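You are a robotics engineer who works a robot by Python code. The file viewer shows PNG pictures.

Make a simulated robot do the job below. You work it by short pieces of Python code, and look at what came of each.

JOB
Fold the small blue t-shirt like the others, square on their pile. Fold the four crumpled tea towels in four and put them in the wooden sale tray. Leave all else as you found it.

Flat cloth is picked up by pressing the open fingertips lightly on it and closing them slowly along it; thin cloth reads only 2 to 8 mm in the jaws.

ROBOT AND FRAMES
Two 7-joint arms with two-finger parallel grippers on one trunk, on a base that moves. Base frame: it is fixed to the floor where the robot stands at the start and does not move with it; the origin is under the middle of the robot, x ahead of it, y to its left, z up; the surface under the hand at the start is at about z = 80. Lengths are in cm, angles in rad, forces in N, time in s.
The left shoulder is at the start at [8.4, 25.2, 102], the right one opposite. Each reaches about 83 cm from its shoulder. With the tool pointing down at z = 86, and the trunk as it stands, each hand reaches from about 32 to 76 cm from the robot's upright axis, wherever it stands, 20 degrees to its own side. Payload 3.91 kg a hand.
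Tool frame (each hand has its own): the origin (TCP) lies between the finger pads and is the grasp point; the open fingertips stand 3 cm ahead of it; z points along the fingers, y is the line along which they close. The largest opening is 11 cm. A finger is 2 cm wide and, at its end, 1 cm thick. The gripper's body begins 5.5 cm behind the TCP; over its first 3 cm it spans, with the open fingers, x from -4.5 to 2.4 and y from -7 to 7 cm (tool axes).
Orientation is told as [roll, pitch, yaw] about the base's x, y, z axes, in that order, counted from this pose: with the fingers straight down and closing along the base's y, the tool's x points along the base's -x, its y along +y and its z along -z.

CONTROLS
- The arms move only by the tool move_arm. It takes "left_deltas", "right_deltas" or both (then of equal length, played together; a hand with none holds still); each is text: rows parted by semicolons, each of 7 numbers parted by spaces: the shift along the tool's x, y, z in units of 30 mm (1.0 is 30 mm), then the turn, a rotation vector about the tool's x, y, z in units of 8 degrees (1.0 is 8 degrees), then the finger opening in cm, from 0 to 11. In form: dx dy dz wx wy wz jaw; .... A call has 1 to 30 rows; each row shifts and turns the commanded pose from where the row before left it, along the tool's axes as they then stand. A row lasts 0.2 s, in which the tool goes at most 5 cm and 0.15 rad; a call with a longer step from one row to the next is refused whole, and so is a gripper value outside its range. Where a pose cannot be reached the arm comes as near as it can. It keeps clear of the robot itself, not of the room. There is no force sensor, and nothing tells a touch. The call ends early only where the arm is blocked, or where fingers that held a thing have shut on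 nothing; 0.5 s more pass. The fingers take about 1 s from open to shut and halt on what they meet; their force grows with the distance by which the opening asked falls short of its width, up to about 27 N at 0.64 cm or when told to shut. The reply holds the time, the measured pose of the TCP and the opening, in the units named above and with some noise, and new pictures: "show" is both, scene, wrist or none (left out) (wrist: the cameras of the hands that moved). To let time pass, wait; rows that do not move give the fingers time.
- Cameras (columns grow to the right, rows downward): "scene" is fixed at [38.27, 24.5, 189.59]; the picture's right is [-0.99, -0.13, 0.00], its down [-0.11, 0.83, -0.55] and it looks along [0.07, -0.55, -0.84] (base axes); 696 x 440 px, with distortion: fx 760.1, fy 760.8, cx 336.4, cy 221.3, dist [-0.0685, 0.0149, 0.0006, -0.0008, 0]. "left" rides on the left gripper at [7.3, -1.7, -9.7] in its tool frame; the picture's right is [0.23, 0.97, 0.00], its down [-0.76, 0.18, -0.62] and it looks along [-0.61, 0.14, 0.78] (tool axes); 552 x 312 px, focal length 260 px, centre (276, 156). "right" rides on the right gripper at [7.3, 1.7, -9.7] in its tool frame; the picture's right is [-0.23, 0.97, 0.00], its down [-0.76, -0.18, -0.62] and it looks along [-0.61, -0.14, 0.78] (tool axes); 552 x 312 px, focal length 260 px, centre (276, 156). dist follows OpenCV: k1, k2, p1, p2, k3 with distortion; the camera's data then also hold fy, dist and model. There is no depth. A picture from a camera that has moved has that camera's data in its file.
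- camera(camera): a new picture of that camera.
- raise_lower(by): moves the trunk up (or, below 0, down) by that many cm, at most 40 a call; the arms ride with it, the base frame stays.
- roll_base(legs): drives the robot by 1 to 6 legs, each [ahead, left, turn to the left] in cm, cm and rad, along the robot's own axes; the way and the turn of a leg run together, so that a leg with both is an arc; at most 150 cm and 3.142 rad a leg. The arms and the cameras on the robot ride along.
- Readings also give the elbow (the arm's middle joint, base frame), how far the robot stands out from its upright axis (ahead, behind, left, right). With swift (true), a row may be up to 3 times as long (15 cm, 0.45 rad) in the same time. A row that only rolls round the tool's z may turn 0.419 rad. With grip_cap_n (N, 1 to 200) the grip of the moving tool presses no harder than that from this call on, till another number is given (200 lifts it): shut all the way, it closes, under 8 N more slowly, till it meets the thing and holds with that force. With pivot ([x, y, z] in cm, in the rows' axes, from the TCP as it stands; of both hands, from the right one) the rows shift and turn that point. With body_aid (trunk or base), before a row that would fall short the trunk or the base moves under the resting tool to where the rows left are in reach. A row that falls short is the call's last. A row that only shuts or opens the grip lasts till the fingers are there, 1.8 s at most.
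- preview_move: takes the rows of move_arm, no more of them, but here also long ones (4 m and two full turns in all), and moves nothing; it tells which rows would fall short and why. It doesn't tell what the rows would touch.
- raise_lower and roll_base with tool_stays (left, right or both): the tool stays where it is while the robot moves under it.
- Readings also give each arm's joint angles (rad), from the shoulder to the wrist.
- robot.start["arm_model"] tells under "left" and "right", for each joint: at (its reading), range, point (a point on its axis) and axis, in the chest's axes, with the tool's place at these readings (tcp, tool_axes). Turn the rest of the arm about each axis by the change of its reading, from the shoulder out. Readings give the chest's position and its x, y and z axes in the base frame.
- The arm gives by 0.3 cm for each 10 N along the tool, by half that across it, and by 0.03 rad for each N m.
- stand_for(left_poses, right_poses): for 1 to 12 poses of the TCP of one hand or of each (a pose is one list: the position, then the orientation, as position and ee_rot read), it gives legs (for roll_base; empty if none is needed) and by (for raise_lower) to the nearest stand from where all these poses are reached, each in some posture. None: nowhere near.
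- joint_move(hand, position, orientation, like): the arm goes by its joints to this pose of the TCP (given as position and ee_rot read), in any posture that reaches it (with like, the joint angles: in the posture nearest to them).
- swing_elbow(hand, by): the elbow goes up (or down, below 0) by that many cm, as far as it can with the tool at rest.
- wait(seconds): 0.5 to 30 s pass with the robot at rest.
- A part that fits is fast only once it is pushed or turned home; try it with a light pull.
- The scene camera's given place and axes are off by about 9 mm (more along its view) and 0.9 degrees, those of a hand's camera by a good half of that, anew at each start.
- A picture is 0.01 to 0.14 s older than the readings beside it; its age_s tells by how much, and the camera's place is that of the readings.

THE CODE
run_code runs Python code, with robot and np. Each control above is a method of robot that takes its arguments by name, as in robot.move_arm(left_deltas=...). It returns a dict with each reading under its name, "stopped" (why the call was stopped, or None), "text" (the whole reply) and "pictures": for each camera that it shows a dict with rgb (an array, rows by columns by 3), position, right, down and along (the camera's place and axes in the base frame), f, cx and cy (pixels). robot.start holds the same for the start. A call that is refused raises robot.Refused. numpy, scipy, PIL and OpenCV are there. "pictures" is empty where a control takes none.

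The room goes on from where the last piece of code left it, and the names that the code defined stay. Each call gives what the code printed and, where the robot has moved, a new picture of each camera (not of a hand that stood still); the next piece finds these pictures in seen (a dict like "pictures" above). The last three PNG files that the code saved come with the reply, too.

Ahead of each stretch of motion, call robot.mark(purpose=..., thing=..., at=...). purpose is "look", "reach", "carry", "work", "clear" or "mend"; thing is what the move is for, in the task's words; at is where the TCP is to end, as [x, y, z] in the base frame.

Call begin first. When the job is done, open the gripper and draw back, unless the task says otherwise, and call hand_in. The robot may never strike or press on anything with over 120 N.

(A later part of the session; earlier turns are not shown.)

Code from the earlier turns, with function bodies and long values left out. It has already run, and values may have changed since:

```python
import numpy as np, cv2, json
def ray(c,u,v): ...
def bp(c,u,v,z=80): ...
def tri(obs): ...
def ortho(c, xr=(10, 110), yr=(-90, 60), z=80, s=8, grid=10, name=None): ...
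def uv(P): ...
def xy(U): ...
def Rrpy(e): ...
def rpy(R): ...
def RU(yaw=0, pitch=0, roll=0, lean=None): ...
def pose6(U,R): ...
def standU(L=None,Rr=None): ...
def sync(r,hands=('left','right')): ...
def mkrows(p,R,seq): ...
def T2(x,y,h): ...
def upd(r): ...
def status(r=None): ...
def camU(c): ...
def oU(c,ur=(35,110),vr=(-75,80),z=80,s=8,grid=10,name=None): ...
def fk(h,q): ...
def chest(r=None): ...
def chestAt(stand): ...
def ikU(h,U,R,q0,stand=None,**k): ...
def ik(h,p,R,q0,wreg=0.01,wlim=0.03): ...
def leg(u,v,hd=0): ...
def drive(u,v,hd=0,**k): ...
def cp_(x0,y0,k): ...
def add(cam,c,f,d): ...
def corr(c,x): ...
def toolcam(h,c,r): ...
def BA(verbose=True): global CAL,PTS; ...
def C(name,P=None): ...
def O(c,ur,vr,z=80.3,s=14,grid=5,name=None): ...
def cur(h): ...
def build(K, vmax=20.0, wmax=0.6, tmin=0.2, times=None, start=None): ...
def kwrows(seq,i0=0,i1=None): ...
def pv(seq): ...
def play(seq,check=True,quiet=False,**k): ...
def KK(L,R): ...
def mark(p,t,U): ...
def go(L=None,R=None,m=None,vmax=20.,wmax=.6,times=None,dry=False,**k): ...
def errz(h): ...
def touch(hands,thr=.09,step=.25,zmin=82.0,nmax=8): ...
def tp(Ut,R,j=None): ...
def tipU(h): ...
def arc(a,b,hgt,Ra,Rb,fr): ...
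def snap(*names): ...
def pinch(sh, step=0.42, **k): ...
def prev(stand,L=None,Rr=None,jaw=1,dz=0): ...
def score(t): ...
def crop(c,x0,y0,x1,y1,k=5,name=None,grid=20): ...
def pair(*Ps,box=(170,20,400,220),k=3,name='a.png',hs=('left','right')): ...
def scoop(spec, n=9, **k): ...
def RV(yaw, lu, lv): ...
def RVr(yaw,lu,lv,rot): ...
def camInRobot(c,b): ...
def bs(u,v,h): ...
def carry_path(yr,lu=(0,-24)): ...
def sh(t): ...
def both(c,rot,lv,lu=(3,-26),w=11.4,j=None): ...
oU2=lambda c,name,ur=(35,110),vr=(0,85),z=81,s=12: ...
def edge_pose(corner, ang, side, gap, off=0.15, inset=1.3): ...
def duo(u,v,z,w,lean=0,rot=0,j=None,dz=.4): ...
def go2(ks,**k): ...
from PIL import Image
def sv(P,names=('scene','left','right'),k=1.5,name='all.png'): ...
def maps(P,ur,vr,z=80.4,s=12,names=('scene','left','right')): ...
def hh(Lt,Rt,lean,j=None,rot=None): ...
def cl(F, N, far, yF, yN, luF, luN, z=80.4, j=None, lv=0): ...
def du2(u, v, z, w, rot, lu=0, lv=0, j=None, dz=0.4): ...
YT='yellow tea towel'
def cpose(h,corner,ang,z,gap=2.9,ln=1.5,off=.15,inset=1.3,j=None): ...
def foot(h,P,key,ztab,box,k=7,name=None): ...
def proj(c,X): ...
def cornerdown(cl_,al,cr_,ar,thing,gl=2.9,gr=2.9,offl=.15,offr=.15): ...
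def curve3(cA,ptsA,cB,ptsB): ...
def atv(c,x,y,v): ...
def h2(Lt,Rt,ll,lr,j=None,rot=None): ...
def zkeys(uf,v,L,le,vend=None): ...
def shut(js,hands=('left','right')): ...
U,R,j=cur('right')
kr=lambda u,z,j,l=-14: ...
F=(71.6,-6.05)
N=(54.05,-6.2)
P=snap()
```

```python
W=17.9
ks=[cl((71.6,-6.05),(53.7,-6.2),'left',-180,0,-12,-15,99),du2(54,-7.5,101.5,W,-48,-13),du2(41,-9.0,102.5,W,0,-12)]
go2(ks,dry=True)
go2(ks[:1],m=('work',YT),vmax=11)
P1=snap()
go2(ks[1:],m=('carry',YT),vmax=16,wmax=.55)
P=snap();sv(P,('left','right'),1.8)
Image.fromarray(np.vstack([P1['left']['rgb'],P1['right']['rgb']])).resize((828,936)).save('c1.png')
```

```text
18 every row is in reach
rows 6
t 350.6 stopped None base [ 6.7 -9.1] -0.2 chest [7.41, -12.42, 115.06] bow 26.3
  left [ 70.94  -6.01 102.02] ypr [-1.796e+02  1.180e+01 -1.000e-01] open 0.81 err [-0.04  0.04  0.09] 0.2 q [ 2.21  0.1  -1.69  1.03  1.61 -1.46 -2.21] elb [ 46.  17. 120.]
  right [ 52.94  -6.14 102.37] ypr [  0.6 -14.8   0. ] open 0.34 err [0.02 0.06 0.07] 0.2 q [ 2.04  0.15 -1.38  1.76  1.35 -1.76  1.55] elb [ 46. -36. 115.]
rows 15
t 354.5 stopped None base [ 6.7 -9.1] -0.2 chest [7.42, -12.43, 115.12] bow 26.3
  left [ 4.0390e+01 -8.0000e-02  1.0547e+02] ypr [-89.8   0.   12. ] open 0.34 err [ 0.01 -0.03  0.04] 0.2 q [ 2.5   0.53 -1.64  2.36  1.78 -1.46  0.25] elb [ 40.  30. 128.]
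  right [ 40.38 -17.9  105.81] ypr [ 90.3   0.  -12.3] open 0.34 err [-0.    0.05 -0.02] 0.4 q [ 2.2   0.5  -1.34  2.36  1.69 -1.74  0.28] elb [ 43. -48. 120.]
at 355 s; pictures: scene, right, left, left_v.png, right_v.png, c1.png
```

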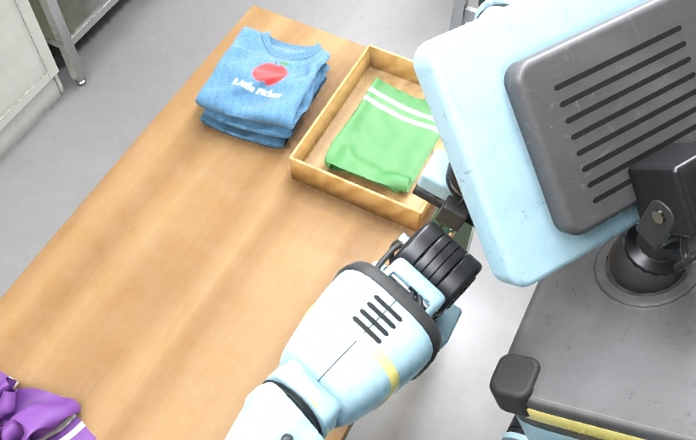

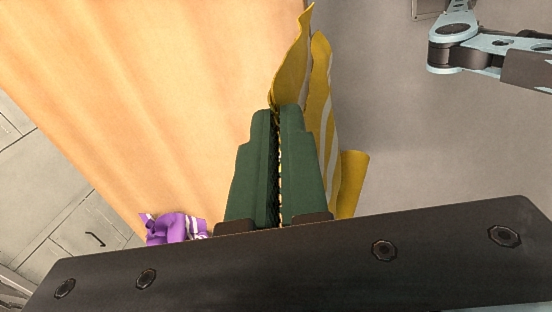

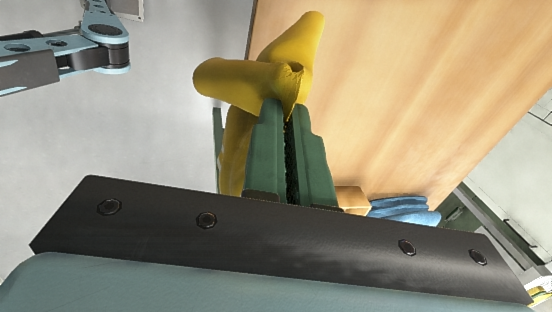

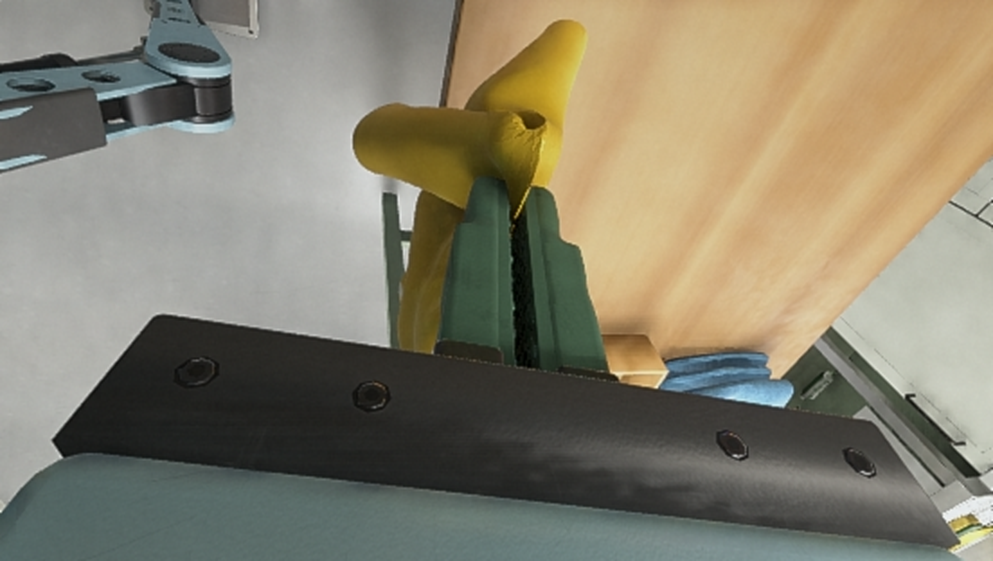

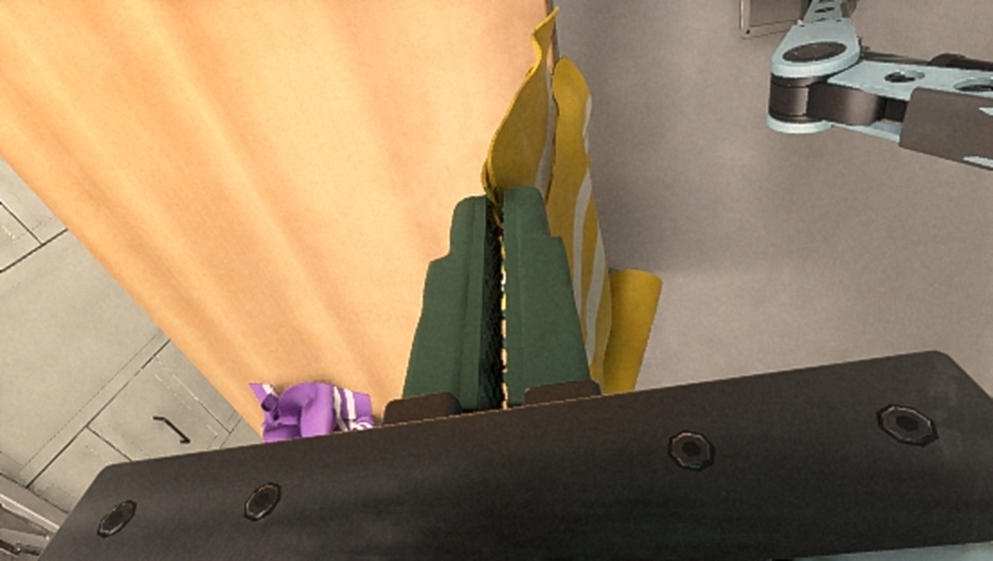

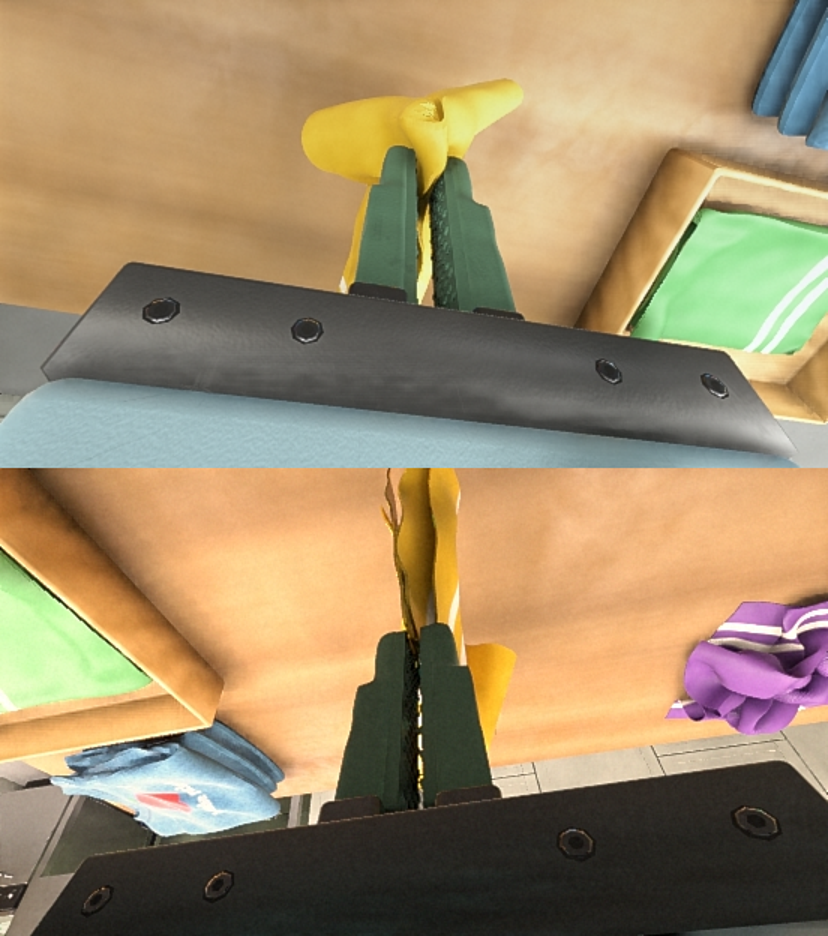

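```python
mark('carry',YT,(39,-37,105))
drive(5,-46,0)
lay=[(39.5,-45.9,96,-12),(47.5,-46,92.5,-6),(55.5,-46.1,90,0),(62,-46.1,87.3,6),(66.4,-46.1,83.9,10)]
ks=[du2(u,v,z,W,0,l) for u,v,z,l in lay]
go2(ks,m=('carry',YT),vmax=[12,14,13,10,6])
P=snap();sv(P,('left','right'),1.8)
```

```text
t 358.9 stopped None base [  5.3 -46.1] 0.0 chest [-7.4, -46.73, 115.11] bow 26.3
  left [ 38.61 -37.26 105.44] ypr [-89.6   0.1  12. ] open 0.34 err [0. 0. 0.] 0.0 q [ 2.5   0.53 -1.64  2.36  1.78 -1.46  0.25] elb [ 38.  -7. 128.]
  right [ 38.68 -55.09 105.81] ypr [ 90.4  -0.1 -12.3] open 0.34 err [0. 0. 0.] 0.0 q [ 2.2   0.5  -1.34  2.35  1.69 -1.74  0.28] elb [ 42. -85. 120.]
rows 18
t 363.2 stopped None base [  5.3 -46.1] 0.0 chest [-7.46, -46.76, 115.2] bow 26.1
  left [ 66.9  -37.3   86.81] ypr [-90.2   0.2  -9.8] open 0.34 err [-0.02 -0.15 -0.04] 0.4 q [ 1.96  0.09 -1.8   0.76  1.8  -1.5  -0.92] elb [ 45. -21. 112.]
  right [ 66.94 -55.15  87.2 ] ypr [90.  -0.1  9.8] open 0.34 err [ 0.01 -0.1  -0.05] 0.2 q [ 1.87  0.1  -1.52  0.77  1.55 -1.61 -0.9 ] elb [ 44. -72. 109.]
at 363 s; pictures: scene, right, left, left_v.png, right_v.png
```

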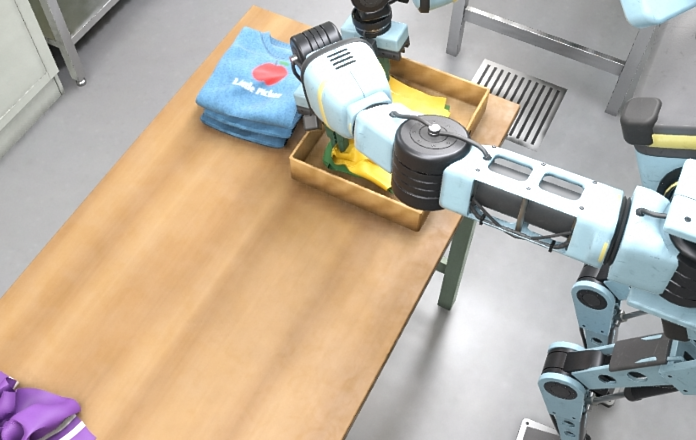

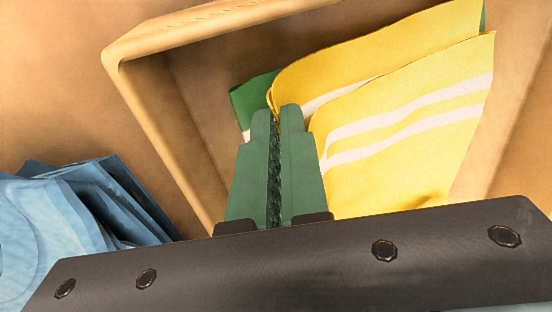

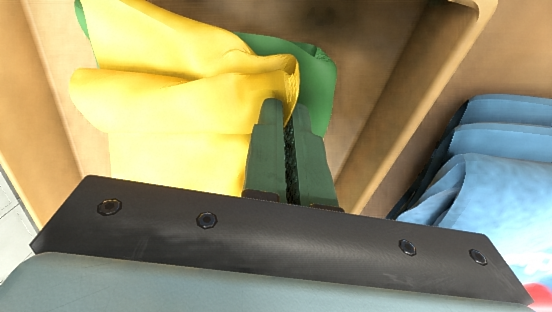

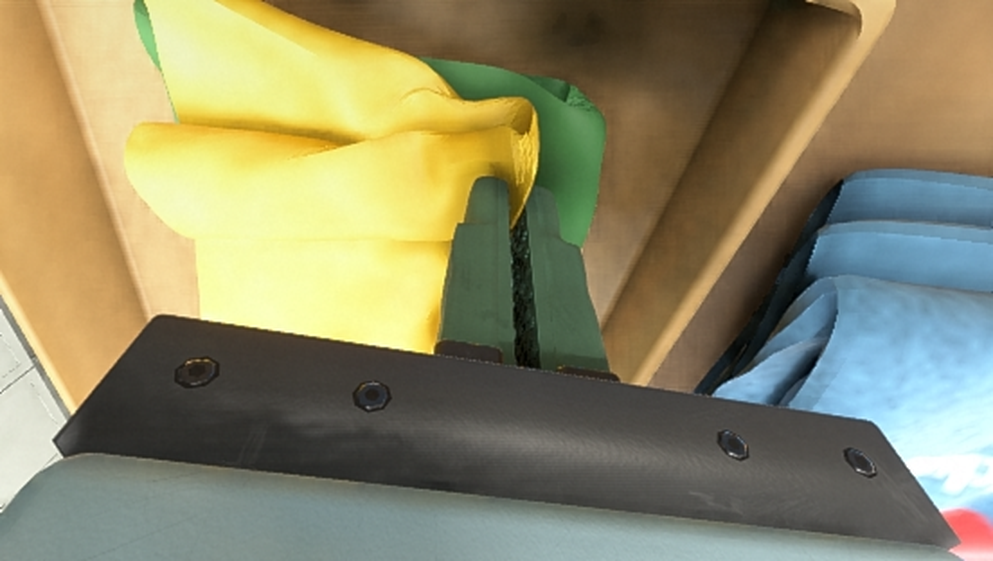

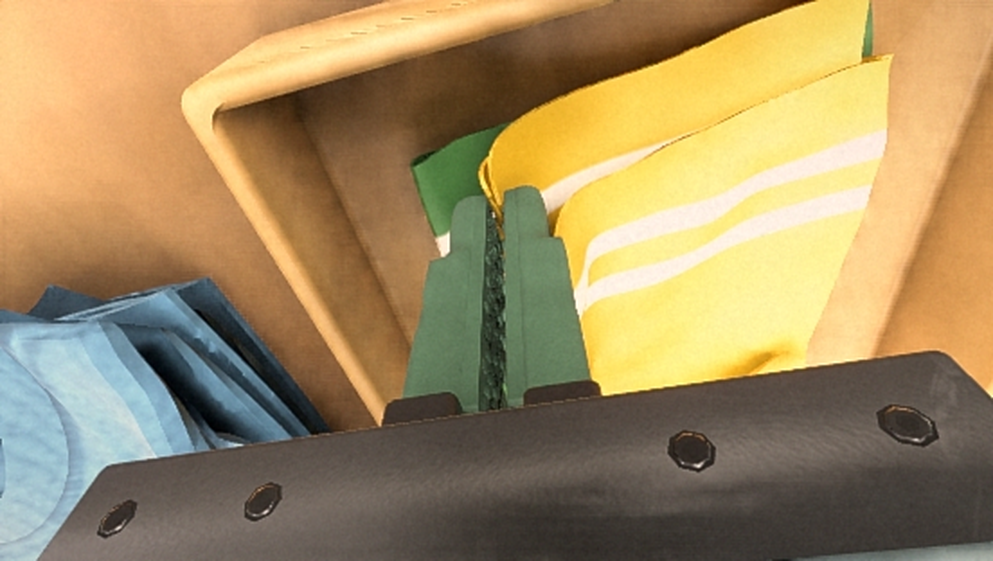

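```python
maps(P,(45,75),(-64,-27),82.3,22,names=('left','right'));crop(P['scene'],310,70,470,220,5,'c1.png')
```

```text
at 363 s; pictures: o_left.png, o_right.png, c1.png
```

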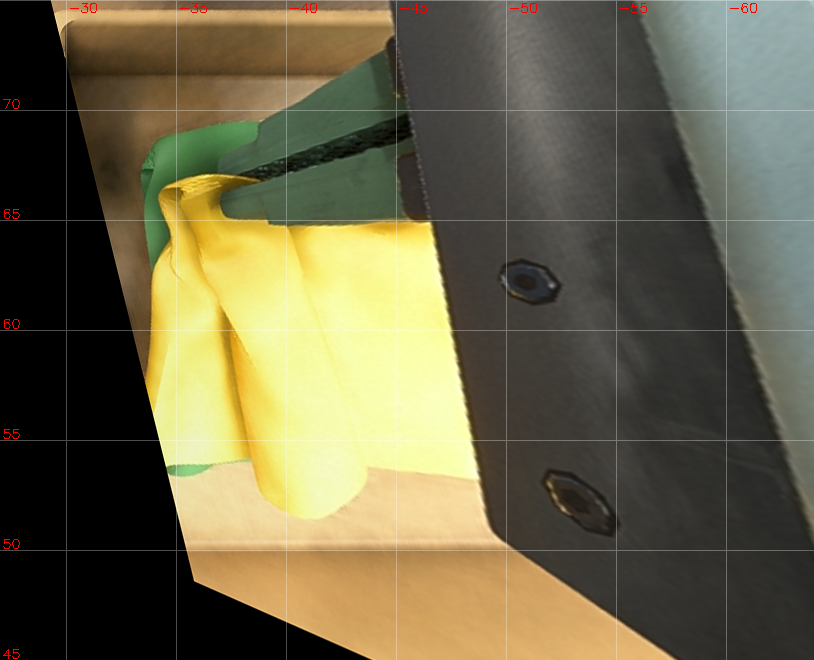

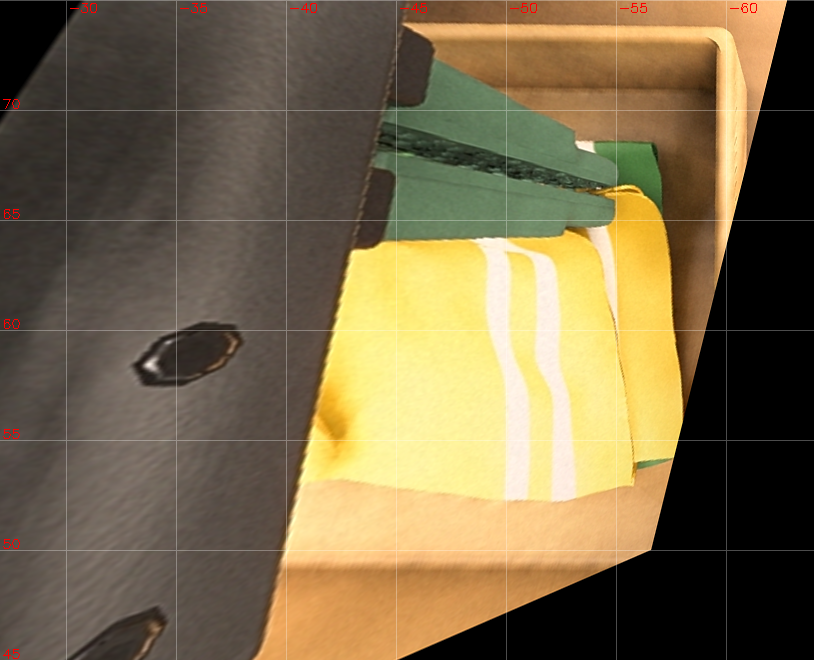

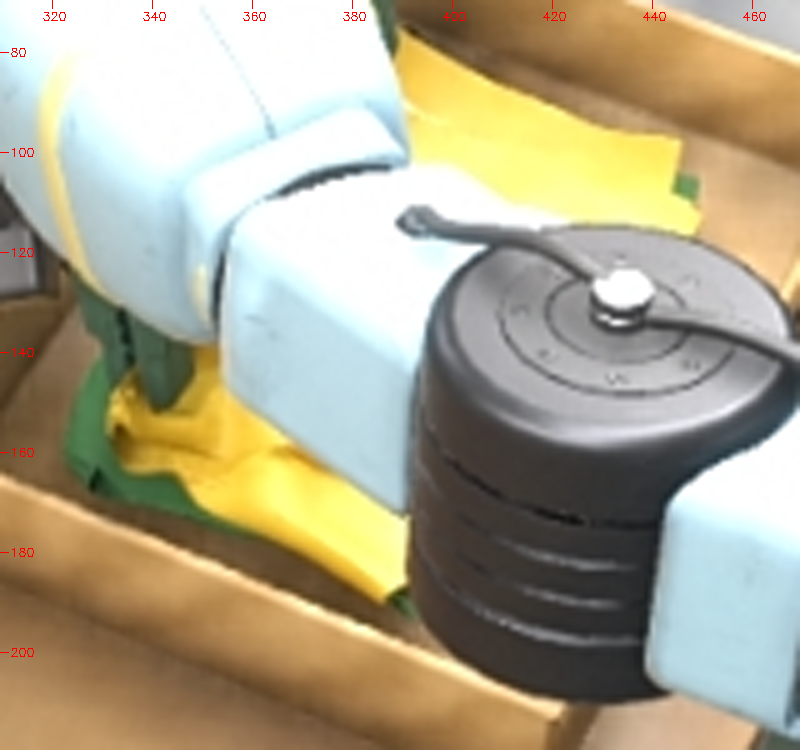

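```python
ks=[du2(67.1,-46.1,83.7,W,0,10,j=1.3),du2(67.6,-46.1,84.2,W,0,8,j=2.6),du2(66.8,-46.1,88.5,W,0,3,j=2.9),du2(62,-46.1,92,W,0,0,j=2.9)]
go2(ks,m=('clear',YT),times=[.4,.3,.5,.5])
P=snap();sv(P,('left','right'),1.8);crop(P['scene'],310,70,470,220,5,'c1.png')
```

```text
rows 9
t 365.5 stopped None base [  5.3 -46.1] 0.0 chest [-7.39, -46.8, 115.13] bow 26.2
  left [ 62.05 -37.23  95.02] ypr [-90.1   0.2   0. ] open 2.94 err [ 0.05 -0.08  0.02] 0.3 q [ 2.17  0.34 -1.79  1.38  1.73 -1.43 -0.56] elb [ 43. -13. 118.]
  right [ 62.02 -55.18  95.31] ypr [90.  -0.1 -0.2] open 2.94 err [ 0.02 -0.13 -0.09] 0.2 q [ 1.99  0.35 -1.51  1.39  1.52 -1.61 -0.53] elb [ 44. -80. 113.]
at 366 s; pictures: scene, right, left, left_v.png, right_v.png, c1.png
```

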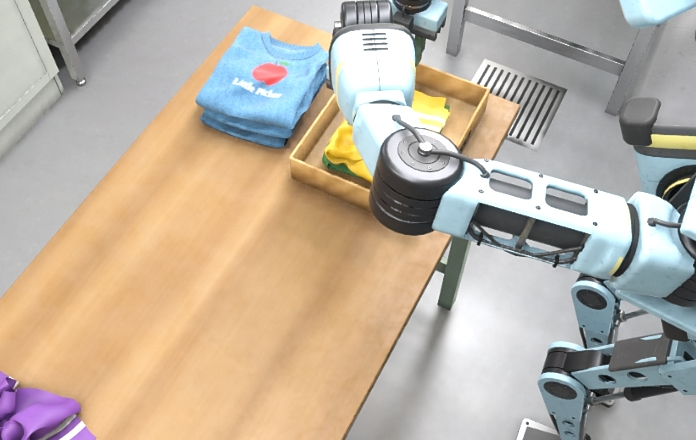

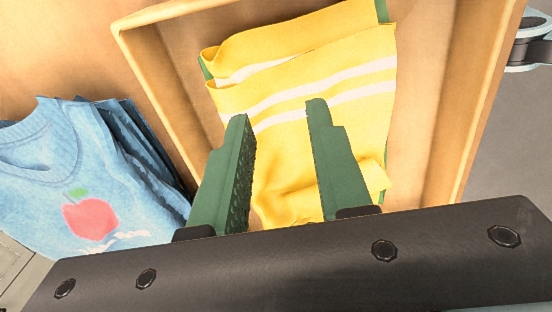

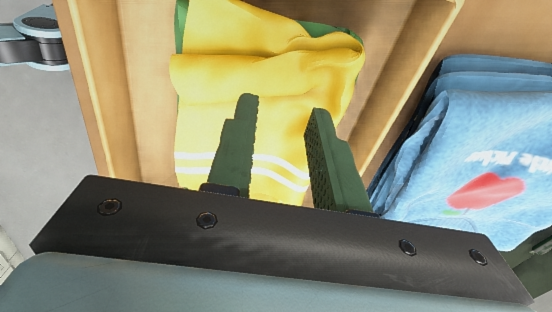

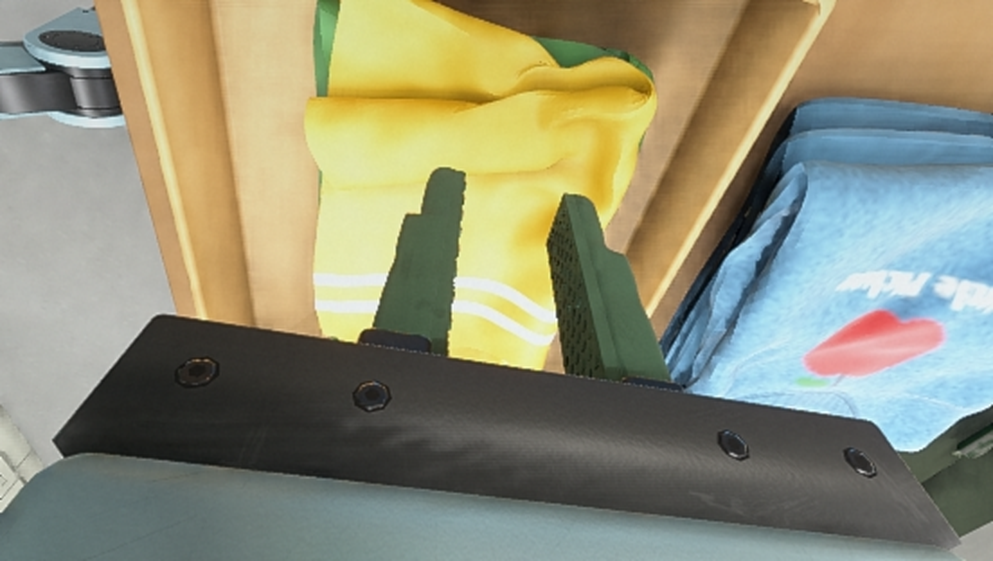

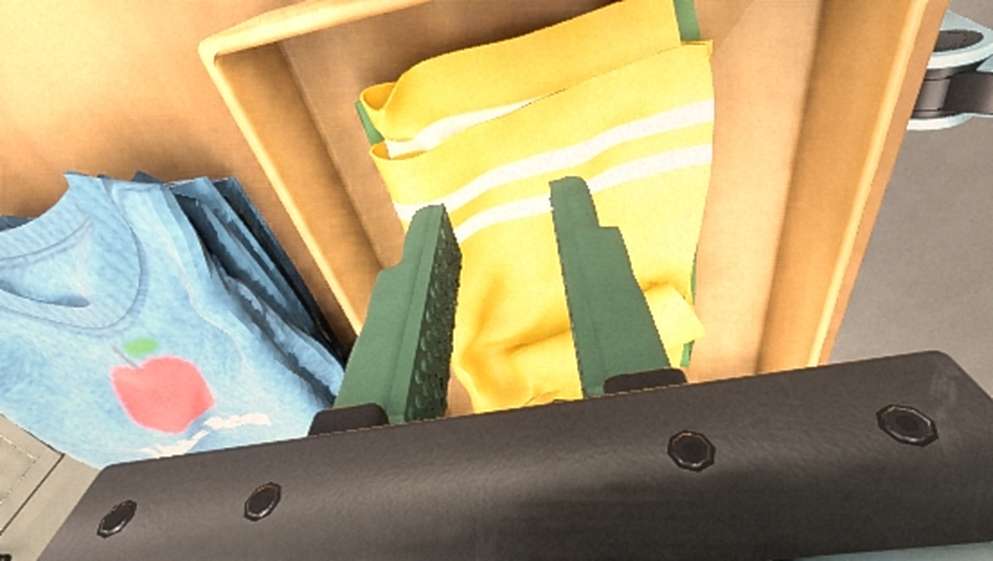

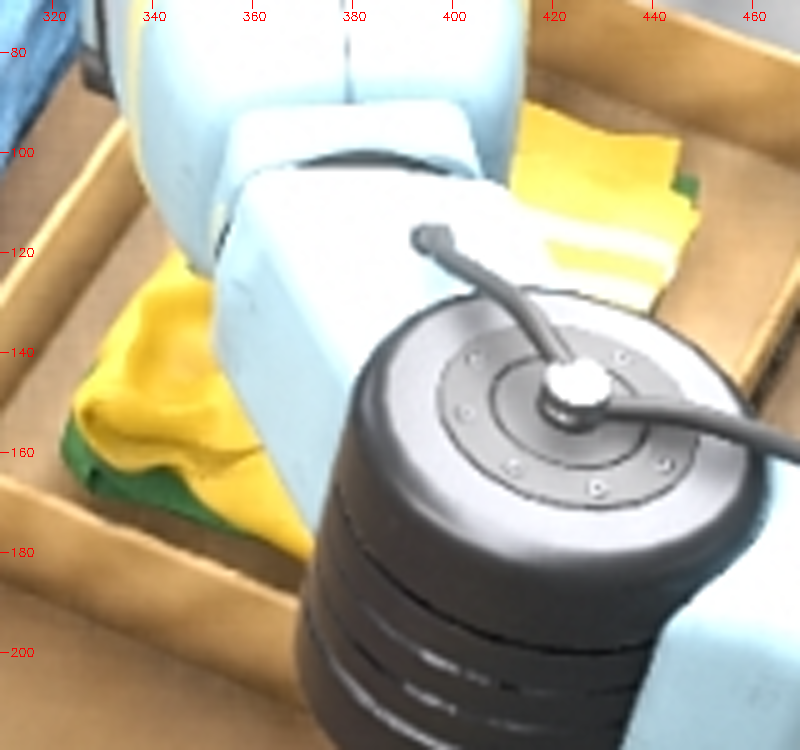

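```python
crop(P['left'],150,0,380,200,4,'c1.png');crop(P['right'],330,120,420,220,8,'c2.png')
cL=C('left',P);cR=C('right',P)
for a,b in[((171,55),(392,186)),((176,92),(373,157)),((174.5,155),(394.5,83)),((175.5,170),(396,60))]:
    print(tri([(cL,*a),(cR,*b)]))
maps(P,(45,75),(-64,-27),82.5,22,names=('left',))
```

```text
(array([ 52.76982128, -38.66191974,  83.04051754]), [0.416863177563615, 0.4168631775636321])
(array([ 53.72589044, -42.36669977,  82.05321122]), [0.42739096955499756, 0.4273909695549909])
(array([ 52.61870464, -50.62819736,  81.85099435]), [0.3276118430055956, 0.3276118430056005])
(array([ 52.72237592, -52.7908519 ,  82.0610146 ]), [0.36779812890087304, 0.36779812890085667])
at 366 s; pictures: c1.png, c2.png, o_left.png
```

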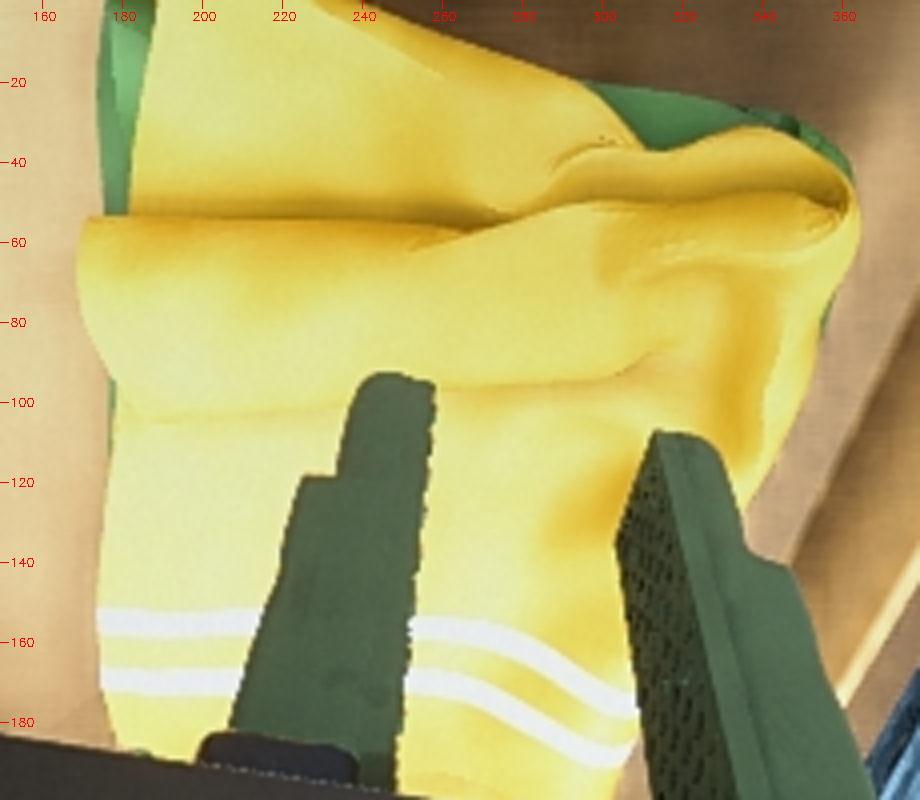

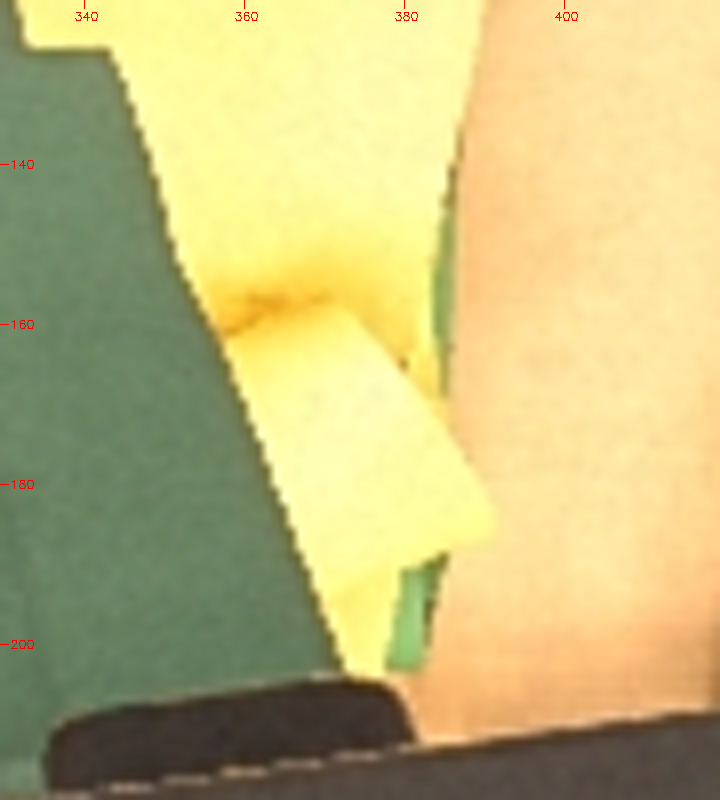

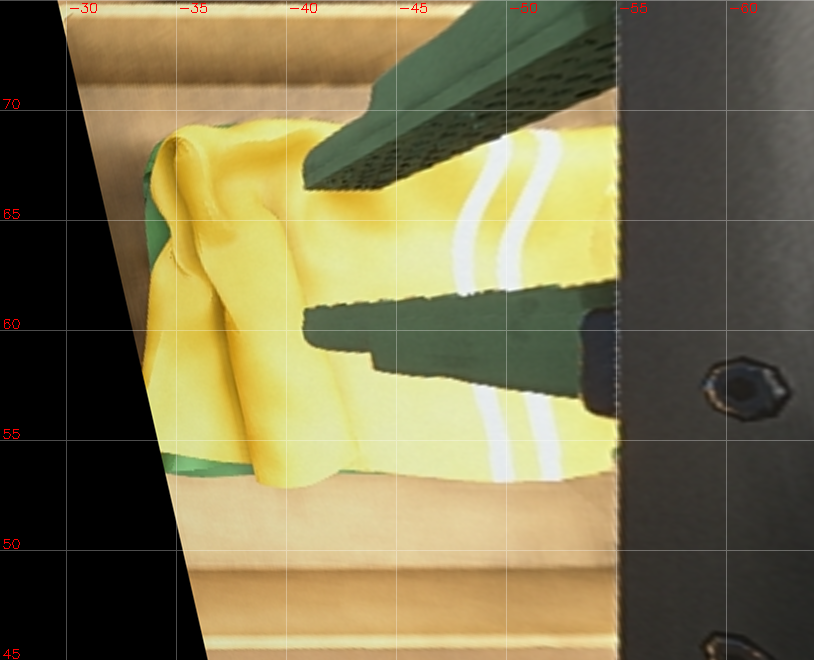

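```python
Rl=RV(-90,0,0);Rr=RV(90,0,0)
L=[tp((57.2,-44.8,86),Rl,3.6),tp((56.7,-45.3,82.0),Rl,3.6)]
Rk=[tp((56,-60,96),Rr,2.9),tp((52,-62,100),Rr,2.9)]
L2=[tp((56.6,-43.5,81.85),Rl,3.6),tp((56.4,-40,82.0),Rl,3.6),tp((56.3,-36.5,82.9),Rl,3.6),tp((56.3,-33.8,83.8),Rl,3.6),tp((56.3,-34,87.5),Rl,3.6)]
go(L+L2,Rk,dry=True)
go(L,Rk,m=('mend',YT),vmax=[14,7])
P=snap('left');sv(P,('left',),1.8)
```

```text
10 every row is in reach
rows 9
t 367.8 stopped None base [  5.3 -46.1] 0.0 chest [-7.43, -46.78, 115.18] bow 26.2
  left [ 56.75 -45.39  84.96] ypr [-90.2   0.3   0. ] open 3.53 err [ 0.05 -0.09 -0.04] 0.4 q [ 2.03  0.16 -1.89  1.42  1.62 -1.26 -0.32] elb [ 45. -19. 113.]
  right [ 52.07 -62.12 102.96] ypr [90.1  0.2  0. ] open 2.94 err [ 0.07 -0.12 -0.04] 0.2 q [ 2.11  0.67 -1.44  1.89  1.69 -1.72 -0.33] elb [ 39. -90. 117.]
at 368 s; pictures: scene, right, left, left_v.png
```

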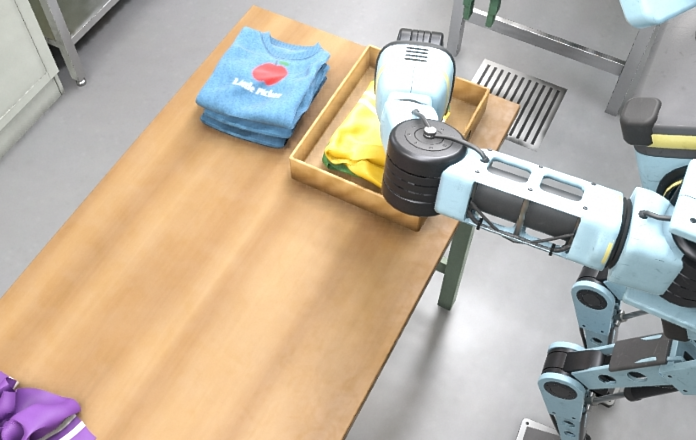

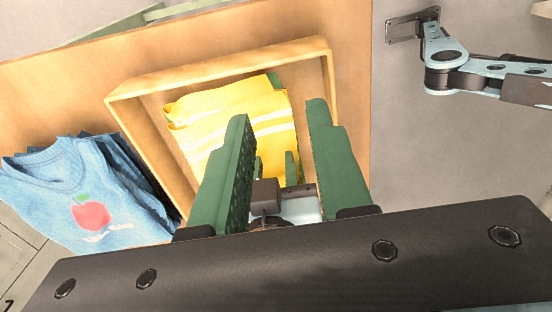

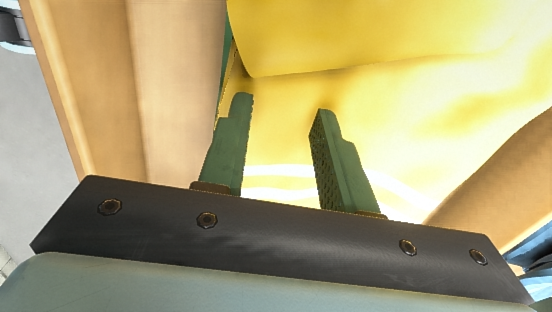

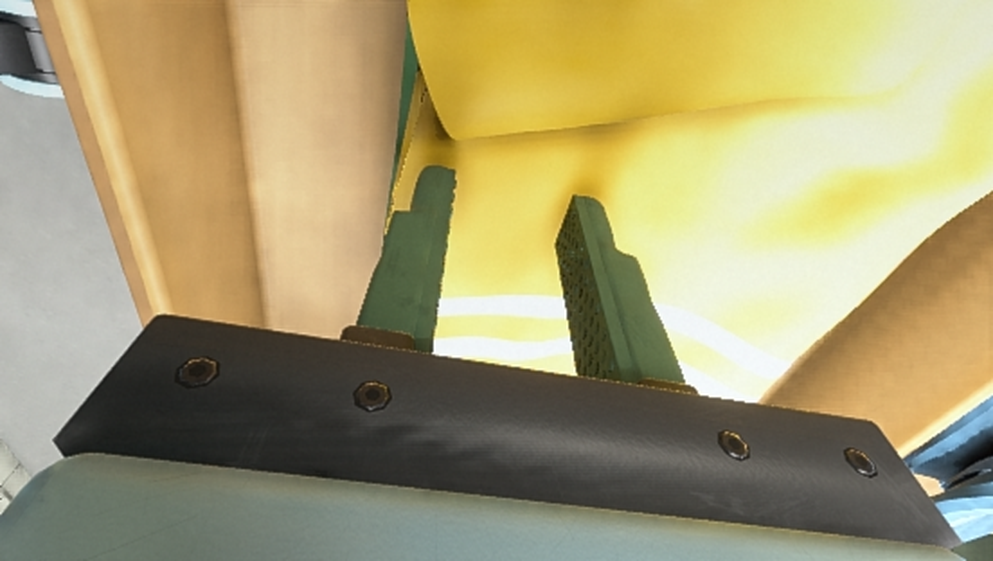

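```python
L2=[tp((57.4,-43.8,81.9),Rl,3.6),tp((57.3,-40,82.1),Rl,3.6),tp((57.0,-36.5,82.9),Rl,3.6),tp((56.8,-34,83.8),Rl,3.6),tp((56,-35,90),Rl,3.6)]
go(L2,None,m=('mend',YT),vmax=[4,5,6,7,12])
P=snap();sv(P,('left','right'),1.8);crop(P['scene'],310,70,470,220,5,'c1.png')
```

```text
rows 14
t 371.1 stopped None base [  5.3 -46.1] 0.0 chest [-7.44, -46.79, 115.18] bow 26.2
  left [ 56.02 -35.1   93.02] ypr [-90.2   0.2  -0.1] open 3.53 err [ 0.02 -0.1   0.02] 0.3 q [ 2.19  0.48 -1.86  1.69  1.69 -1.35 -0.39] elb [ 42.  -9. 118.]
  right [ 52.04 -62.13 102.91] ypr [90.1  0.2  0. ] open 2.94 err [ 0.04 -0.13 -0.09] 0.2 q [ 2.11  0.66 -1.44  1.89  1.69 -1.72 -0.33] elb [ 39. -90. 117.]
at 371 s; pictures: scene, left, left_v.png, right_v.png, c1.png
```

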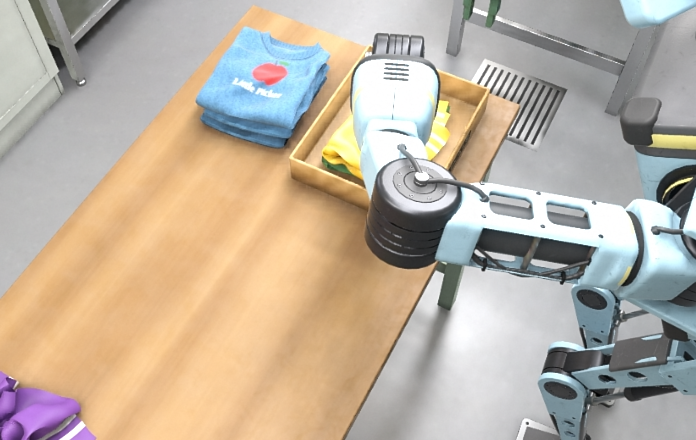

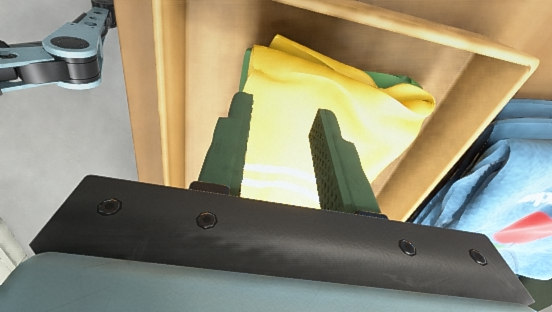

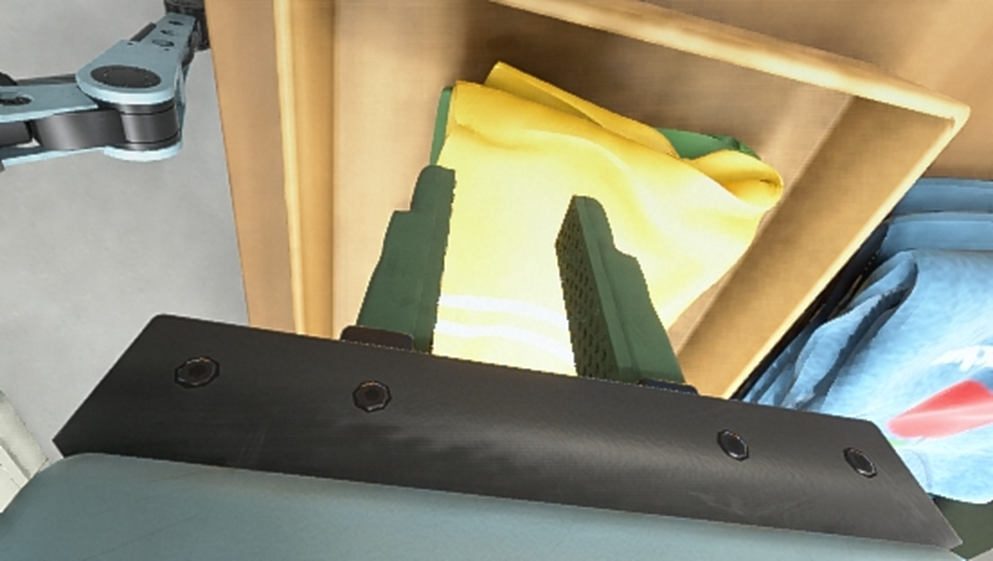

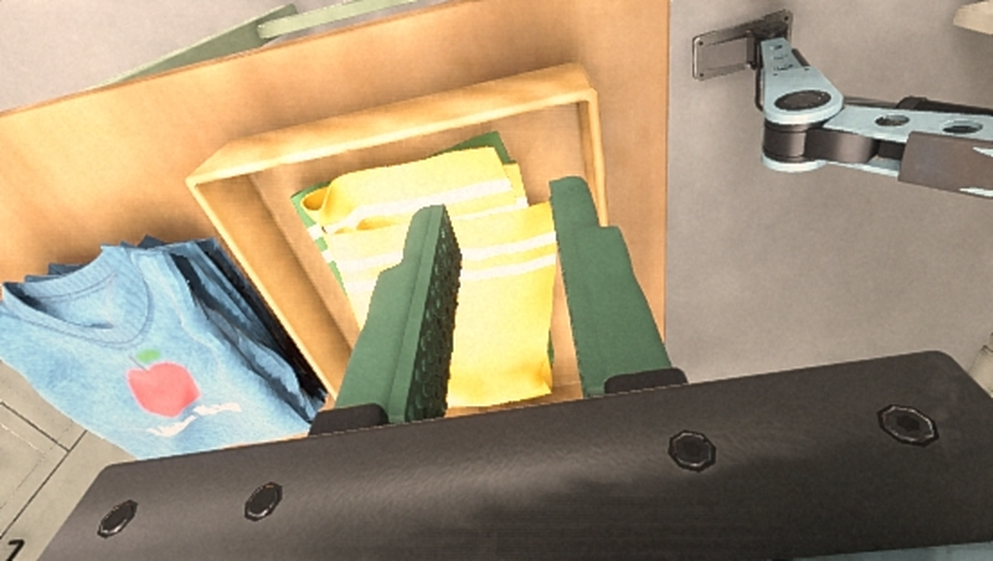

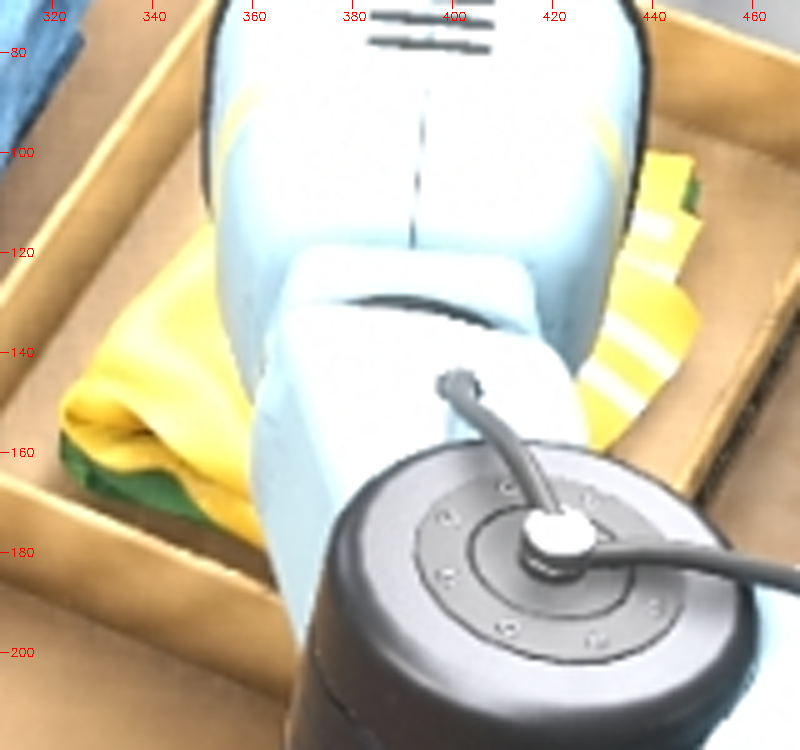

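```python
maps(P,(45,75),(-64,-27),82.2,22)
```

```text
at 371 s; pictures: o_scene.png, o_left.png, o_right.png
```

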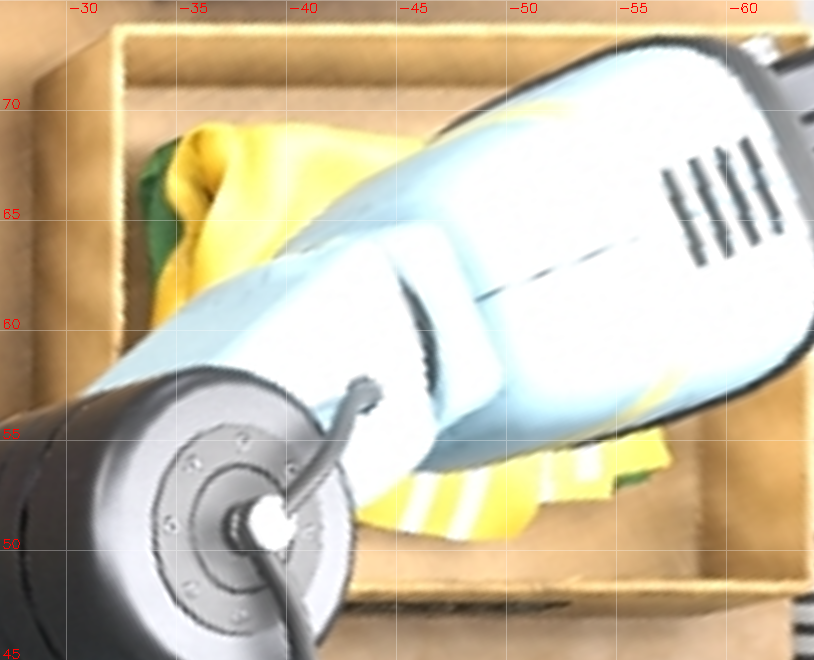

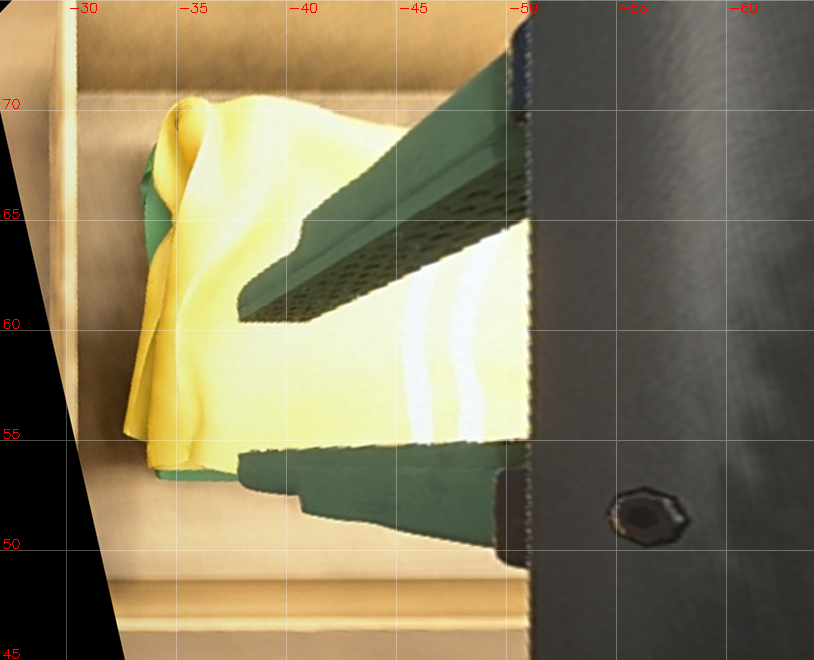

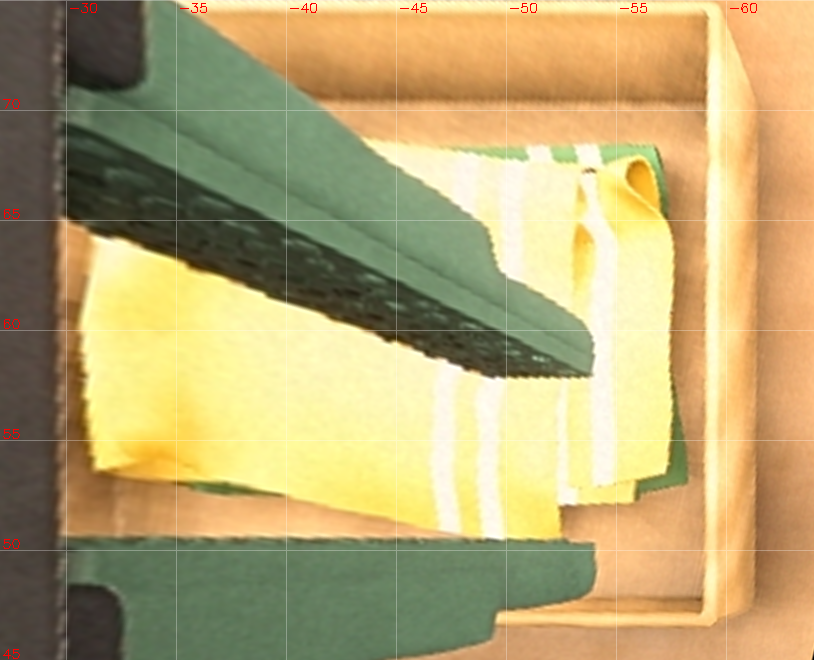

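```python
Rk=[tp((55.5,-52,91),Rr,5.5),tp((56.5,-48.8,84.5),Rr,5.5),tp((56.5,-48.8,82.6),Rr,5.5)]
L=[tp((54,-32,94),Rl,2.9),tp((52,-31,98),Rl,2.9),tp((52,-31,98),Rl,2.9)]
go(L,Rk,dry=True)
go(L,Rk,m=('mend',YT),vmax=[16,12,4])
P=snap();sv(P,('left','right'),1.8)
```

```text
7 every row is in reach
rows 10
t 373.5 stopped None base [  5.3 -46.1] 0.0 chest [-7.48, -46.76, 115.39] bow 26.0
  left [ 52.06 -31.07 101.  ] ypr [-90.1   0.1  -0. ] open 2.94 err [ 0.06 -0.07  0.  ] 0.2 q [ 2.34  0.64 -1.79  1.89  1.8  -1.46 -0.37] elb [ 38.  -4. 123.]
  right [ 56.46 -48.9   85.5 ] ypr [90.  0.  0.] open 5.52 err [-0.04 -0.1  -0.1 ] 0.0 q [ 1.84  0.25 -1.62  1.48  1.4  -1.46 -0.33] elb [ 44. -77. 108.]
at 374 s; pictures: scene, right, left, left_v.png, right_v.png
```

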